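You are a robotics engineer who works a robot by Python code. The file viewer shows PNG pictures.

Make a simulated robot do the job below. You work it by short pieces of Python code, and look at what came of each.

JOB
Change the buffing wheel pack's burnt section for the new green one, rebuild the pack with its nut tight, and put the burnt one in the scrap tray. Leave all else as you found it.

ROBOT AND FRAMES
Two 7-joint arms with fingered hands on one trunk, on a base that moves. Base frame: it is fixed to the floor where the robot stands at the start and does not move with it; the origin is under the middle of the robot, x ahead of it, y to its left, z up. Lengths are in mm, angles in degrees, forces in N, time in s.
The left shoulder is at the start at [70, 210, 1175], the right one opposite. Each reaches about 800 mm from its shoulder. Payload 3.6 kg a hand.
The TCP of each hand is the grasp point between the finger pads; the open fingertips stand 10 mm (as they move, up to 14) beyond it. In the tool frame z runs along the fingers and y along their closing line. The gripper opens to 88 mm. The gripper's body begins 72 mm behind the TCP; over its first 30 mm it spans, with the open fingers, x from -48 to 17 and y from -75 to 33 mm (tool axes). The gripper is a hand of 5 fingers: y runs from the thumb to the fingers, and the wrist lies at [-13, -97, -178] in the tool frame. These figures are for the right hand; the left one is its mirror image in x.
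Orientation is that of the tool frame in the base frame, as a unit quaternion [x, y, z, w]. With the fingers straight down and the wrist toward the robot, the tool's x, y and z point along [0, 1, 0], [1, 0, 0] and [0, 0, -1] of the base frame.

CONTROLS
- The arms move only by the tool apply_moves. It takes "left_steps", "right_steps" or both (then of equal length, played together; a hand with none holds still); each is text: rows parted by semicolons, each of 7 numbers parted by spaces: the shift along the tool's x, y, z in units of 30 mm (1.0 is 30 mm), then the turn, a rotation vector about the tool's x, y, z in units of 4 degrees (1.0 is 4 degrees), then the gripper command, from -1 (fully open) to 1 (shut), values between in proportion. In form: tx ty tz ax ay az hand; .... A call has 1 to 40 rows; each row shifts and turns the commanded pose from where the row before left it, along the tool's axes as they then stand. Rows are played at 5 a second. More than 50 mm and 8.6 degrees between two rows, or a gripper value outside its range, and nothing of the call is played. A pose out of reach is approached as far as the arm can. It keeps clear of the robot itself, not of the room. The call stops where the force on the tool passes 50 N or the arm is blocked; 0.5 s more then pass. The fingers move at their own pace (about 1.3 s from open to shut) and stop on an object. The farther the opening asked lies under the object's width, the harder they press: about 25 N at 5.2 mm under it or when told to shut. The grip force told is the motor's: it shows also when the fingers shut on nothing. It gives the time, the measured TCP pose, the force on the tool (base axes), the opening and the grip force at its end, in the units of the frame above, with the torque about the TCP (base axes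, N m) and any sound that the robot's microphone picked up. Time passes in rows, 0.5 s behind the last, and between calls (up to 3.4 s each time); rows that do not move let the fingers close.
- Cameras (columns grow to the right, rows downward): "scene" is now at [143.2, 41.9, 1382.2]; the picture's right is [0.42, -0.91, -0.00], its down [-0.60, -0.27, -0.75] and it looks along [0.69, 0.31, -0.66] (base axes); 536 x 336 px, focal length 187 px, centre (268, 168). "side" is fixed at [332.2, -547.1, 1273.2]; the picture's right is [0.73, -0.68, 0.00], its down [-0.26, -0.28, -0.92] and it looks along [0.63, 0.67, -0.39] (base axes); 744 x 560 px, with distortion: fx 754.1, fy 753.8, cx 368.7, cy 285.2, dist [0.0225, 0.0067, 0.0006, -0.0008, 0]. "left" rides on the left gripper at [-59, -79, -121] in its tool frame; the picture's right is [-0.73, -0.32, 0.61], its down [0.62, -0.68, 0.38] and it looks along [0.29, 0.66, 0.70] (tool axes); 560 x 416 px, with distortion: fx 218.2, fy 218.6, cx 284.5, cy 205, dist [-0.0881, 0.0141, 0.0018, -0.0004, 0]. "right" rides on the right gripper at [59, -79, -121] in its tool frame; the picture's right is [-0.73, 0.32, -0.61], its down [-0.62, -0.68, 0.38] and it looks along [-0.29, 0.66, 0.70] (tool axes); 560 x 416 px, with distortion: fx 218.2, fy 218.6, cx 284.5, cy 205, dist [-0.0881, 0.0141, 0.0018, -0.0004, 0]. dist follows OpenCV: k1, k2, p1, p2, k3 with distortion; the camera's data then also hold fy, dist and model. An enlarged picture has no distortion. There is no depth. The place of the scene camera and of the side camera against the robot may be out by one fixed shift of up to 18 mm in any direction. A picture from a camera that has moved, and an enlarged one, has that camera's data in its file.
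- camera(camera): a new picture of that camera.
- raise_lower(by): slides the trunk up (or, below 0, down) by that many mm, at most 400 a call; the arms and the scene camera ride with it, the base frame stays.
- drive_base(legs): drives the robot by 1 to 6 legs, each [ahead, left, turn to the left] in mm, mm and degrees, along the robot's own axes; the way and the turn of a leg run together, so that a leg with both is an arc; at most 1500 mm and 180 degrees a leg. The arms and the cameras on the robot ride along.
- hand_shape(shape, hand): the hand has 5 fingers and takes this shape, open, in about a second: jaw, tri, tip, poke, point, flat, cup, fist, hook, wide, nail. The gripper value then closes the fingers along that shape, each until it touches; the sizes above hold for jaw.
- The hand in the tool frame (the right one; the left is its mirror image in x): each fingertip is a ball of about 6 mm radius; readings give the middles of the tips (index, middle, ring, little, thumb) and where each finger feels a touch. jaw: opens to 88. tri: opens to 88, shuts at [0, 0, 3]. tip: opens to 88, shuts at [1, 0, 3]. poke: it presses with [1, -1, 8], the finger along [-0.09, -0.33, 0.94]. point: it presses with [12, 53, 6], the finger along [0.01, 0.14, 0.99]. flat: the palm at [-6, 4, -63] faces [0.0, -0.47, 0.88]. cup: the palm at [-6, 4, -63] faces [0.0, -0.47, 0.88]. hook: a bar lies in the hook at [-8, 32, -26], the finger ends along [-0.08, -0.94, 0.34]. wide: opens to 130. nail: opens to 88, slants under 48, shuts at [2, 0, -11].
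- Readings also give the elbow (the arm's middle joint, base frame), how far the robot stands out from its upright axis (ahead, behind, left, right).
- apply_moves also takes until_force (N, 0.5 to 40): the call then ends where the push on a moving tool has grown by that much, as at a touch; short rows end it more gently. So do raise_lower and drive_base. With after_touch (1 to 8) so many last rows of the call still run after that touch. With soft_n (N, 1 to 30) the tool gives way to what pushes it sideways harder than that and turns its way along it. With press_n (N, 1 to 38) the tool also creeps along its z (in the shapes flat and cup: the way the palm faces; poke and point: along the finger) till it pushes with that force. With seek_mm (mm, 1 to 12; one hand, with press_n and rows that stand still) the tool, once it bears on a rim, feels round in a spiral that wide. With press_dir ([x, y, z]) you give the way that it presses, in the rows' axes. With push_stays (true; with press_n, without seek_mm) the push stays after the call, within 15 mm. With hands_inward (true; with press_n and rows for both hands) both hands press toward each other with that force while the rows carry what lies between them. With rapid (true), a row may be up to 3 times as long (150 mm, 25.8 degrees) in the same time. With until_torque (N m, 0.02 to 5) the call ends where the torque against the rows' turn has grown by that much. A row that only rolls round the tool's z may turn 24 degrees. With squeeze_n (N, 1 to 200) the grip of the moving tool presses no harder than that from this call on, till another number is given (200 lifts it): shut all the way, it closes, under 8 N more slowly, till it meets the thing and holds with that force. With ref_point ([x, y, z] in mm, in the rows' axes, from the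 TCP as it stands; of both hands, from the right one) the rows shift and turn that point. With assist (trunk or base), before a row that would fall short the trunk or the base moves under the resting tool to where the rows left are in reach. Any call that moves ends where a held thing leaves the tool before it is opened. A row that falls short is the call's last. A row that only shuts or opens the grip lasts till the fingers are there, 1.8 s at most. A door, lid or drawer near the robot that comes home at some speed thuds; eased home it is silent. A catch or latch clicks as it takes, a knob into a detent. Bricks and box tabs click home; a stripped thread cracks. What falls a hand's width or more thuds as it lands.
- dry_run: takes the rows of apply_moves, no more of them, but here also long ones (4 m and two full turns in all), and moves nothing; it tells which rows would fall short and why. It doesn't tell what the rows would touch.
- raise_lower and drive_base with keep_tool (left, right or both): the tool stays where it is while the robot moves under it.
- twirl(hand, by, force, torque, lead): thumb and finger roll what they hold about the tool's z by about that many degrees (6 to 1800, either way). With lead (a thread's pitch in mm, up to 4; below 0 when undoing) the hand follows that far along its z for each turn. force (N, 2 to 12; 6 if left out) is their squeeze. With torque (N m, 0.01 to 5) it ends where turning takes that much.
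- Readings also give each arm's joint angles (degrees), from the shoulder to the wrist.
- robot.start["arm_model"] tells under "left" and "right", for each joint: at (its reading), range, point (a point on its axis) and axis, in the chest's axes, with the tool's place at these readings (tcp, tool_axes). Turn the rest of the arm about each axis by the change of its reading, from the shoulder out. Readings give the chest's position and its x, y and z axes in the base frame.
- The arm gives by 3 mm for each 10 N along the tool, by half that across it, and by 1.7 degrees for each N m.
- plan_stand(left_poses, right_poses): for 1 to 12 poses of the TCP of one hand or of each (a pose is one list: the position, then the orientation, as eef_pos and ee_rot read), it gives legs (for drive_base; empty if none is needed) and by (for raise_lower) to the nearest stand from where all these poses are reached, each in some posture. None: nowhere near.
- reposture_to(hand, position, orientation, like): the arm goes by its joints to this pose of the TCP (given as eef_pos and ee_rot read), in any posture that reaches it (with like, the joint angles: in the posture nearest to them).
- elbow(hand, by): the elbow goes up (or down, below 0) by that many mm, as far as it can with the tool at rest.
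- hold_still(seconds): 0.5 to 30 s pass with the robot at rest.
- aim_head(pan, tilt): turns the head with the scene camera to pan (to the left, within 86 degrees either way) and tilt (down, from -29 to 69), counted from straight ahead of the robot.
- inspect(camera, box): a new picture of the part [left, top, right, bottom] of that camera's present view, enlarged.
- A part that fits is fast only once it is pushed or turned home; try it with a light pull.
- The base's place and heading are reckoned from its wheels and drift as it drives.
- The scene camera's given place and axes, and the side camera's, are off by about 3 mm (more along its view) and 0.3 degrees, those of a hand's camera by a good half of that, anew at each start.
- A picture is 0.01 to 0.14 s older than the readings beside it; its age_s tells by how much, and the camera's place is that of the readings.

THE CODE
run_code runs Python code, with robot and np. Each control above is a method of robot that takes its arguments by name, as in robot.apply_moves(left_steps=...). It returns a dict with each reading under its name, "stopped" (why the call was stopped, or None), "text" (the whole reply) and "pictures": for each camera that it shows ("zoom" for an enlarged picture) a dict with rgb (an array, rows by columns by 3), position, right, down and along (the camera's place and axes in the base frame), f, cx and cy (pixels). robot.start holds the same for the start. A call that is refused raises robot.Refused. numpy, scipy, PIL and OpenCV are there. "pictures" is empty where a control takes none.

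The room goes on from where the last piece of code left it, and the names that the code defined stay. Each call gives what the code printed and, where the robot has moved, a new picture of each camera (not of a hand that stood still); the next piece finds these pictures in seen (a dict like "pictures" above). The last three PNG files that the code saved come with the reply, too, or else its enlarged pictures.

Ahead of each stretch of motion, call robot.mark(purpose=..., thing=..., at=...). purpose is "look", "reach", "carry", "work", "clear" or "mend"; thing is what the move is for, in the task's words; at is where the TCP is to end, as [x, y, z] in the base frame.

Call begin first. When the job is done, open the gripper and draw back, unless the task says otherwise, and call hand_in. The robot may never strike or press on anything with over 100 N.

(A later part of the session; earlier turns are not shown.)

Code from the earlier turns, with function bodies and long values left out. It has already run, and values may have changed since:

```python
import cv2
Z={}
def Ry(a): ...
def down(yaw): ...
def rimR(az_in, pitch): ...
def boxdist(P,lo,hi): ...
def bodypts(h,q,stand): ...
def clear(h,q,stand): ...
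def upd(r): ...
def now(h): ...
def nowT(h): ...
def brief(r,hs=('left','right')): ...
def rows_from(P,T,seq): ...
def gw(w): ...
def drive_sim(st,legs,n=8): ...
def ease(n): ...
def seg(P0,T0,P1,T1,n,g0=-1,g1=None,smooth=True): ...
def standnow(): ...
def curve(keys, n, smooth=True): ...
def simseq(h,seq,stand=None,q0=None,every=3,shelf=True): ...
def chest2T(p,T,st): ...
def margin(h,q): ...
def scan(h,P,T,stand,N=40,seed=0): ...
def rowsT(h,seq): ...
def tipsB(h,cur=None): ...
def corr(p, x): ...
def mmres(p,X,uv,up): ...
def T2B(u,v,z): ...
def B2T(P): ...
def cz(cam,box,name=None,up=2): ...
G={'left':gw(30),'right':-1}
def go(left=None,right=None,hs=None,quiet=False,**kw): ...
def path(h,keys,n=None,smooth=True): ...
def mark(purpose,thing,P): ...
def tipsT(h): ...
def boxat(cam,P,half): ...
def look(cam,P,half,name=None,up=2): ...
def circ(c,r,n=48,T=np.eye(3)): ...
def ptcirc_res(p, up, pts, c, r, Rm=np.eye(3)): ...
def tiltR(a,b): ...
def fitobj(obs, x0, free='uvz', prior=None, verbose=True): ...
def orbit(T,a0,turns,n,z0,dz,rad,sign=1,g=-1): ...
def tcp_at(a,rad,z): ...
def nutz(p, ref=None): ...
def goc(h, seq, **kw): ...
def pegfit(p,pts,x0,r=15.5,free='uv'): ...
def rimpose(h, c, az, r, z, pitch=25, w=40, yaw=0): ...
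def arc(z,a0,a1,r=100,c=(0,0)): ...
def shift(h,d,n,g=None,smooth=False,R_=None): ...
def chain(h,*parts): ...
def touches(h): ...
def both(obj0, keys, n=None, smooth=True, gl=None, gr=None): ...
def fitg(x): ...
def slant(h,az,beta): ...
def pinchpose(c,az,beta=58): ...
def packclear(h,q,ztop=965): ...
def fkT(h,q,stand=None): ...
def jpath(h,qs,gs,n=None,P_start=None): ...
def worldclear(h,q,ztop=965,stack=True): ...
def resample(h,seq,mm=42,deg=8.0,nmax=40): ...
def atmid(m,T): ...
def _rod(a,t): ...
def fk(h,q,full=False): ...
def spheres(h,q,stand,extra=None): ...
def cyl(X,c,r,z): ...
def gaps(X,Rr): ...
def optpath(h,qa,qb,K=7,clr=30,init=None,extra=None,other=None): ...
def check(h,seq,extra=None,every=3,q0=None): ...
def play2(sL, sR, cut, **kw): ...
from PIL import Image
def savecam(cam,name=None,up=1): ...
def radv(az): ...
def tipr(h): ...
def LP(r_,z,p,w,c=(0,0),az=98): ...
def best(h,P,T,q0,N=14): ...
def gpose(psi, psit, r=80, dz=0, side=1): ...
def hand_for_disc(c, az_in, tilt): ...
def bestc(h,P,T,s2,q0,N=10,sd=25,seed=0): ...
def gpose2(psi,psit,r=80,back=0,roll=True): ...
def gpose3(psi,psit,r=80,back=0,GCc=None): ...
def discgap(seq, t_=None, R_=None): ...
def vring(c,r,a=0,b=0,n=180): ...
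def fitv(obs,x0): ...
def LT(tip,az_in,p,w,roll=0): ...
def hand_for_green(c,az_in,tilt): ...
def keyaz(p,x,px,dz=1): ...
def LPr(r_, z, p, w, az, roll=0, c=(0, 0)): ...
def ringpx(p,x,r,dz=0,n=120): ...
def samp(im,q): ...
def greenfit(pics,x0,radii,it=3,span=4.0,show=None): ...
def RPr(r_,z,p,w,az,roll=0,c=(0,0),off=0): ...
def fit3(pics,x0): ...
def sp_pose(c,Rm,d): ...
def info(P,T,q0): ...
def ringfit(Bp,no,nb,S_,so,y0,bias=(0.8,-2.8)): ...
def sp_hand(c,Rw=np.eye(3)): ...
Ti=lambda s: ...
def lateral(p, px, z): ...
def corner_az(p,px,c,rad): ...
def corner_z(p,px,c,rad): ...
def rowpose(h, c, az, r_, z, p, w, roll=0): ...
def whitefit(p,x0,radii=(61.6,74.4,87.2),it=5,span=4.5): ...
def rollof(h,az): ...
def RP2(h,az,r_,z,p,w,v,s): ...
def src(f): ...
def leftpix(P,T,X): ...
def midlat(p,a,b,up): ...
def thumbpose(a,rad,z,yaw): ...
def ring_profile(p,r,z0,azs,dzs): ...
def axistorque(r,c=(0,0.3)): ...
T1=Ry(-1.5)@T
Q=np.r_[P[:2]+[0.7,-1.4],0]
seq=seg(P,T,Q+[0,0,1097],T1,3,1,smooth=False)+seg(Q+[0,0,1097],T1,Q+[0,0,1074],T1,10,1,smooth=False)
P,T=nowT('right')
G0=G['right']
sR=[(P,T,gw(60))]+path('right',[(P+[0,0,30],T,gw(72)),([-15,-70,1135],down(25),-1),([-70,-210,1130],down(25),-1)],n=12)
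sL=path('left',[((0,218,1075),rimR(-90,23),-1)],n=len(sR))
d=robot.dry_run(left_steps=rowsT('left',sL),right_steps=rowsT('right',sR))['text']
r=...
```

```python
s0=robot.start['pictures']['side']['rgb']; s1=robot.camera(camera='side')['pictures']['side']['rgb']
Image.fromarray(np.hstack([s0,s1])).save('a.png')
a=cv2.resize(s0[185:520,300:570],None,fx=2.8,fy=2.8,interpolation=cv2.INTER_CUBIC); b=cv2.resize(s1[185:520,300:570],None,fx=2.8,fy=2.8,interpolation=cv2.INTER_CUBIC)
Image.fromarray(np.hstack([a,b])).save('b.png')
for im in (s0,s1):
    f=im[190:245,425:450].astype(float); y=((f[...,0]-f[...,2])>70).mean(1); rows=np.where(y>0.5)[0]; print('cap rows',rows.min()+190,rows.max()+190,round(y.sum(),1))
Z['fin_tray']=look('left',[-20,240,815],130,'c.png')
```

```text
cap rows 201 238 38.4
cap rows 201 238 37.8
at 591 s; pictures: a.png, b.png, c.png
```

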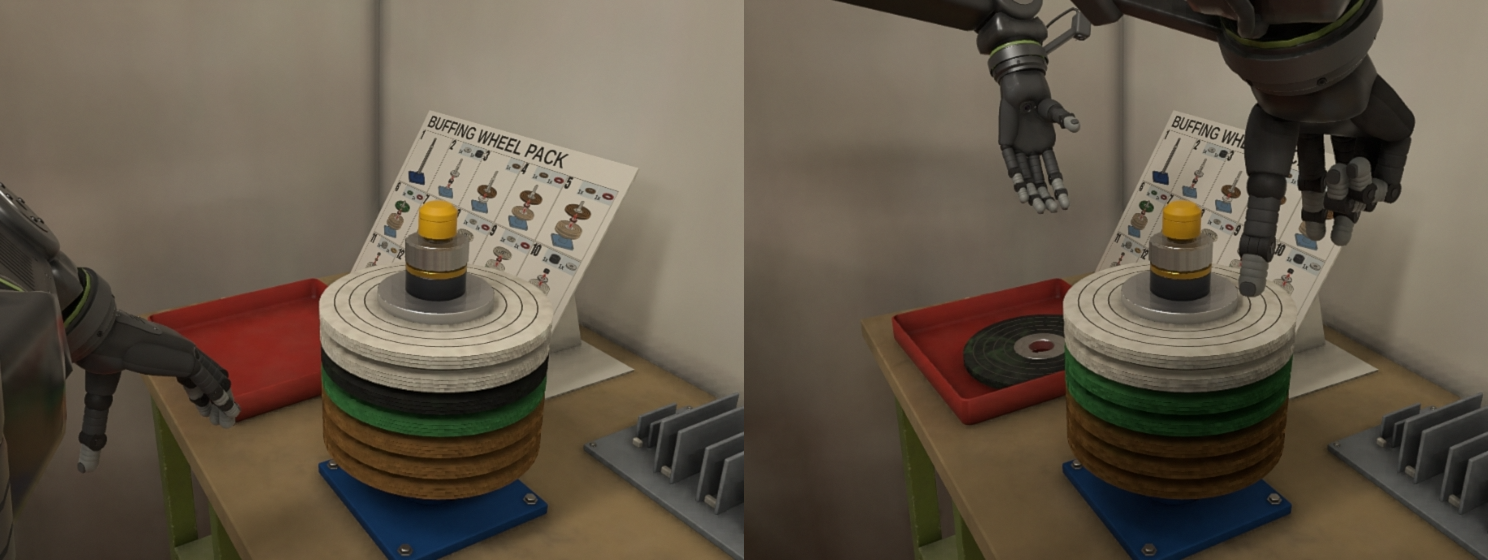

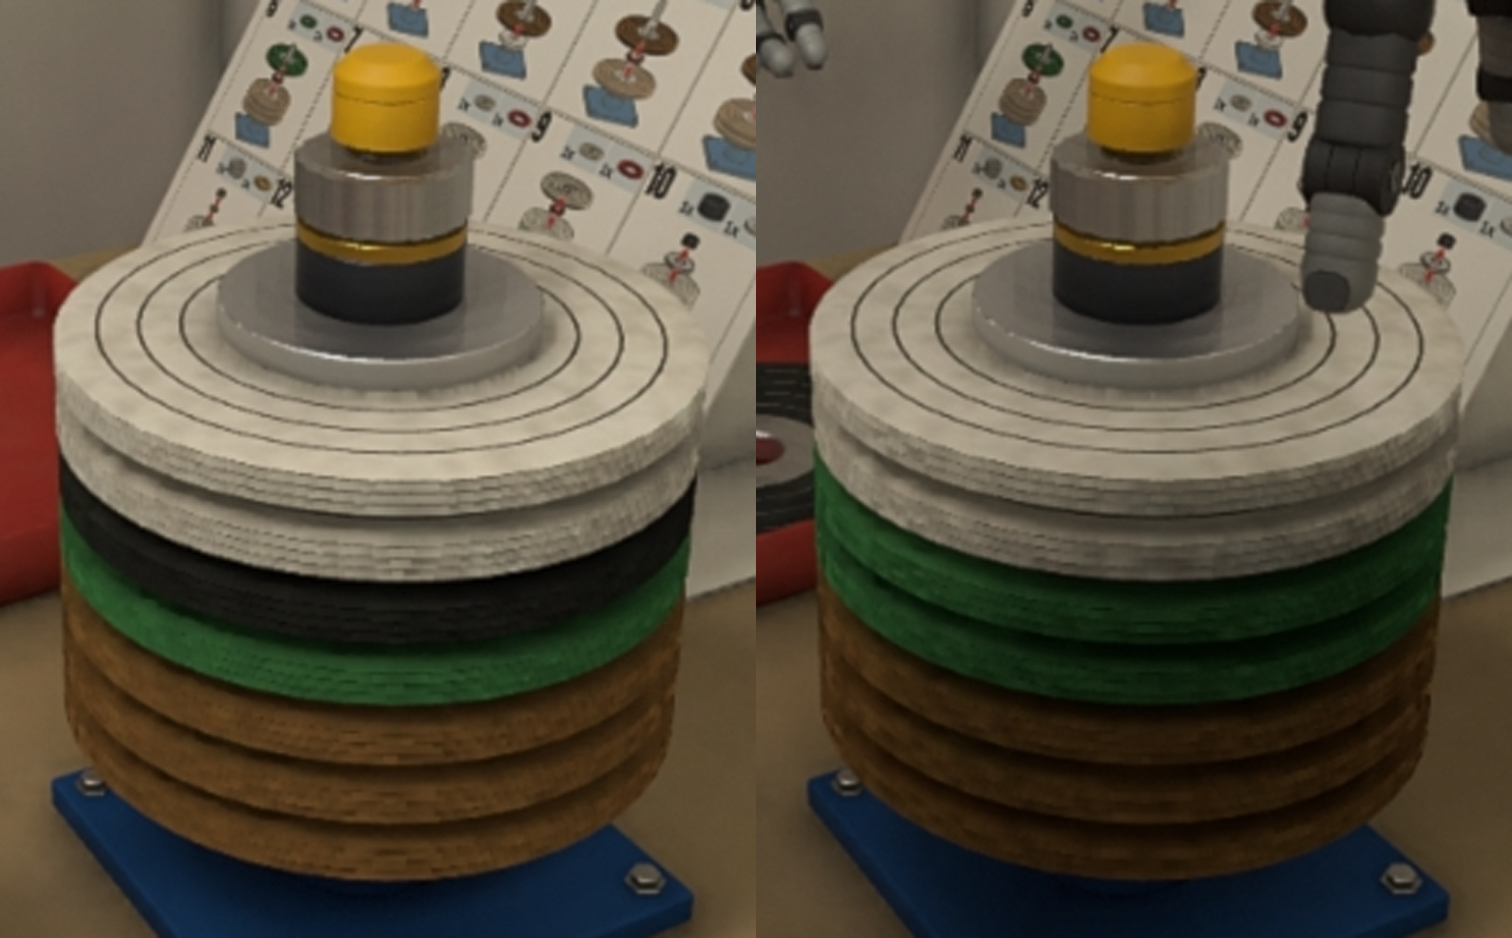

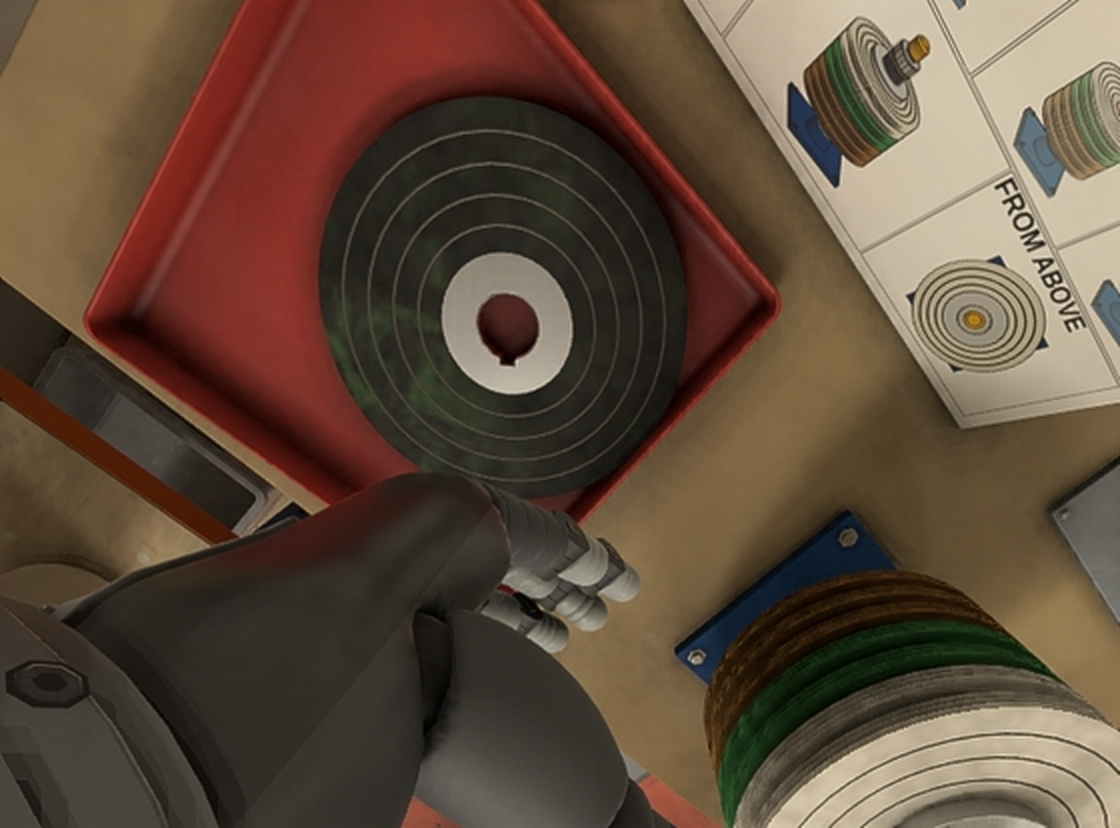

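Request:
hand_in()

```text
Handed in.
```

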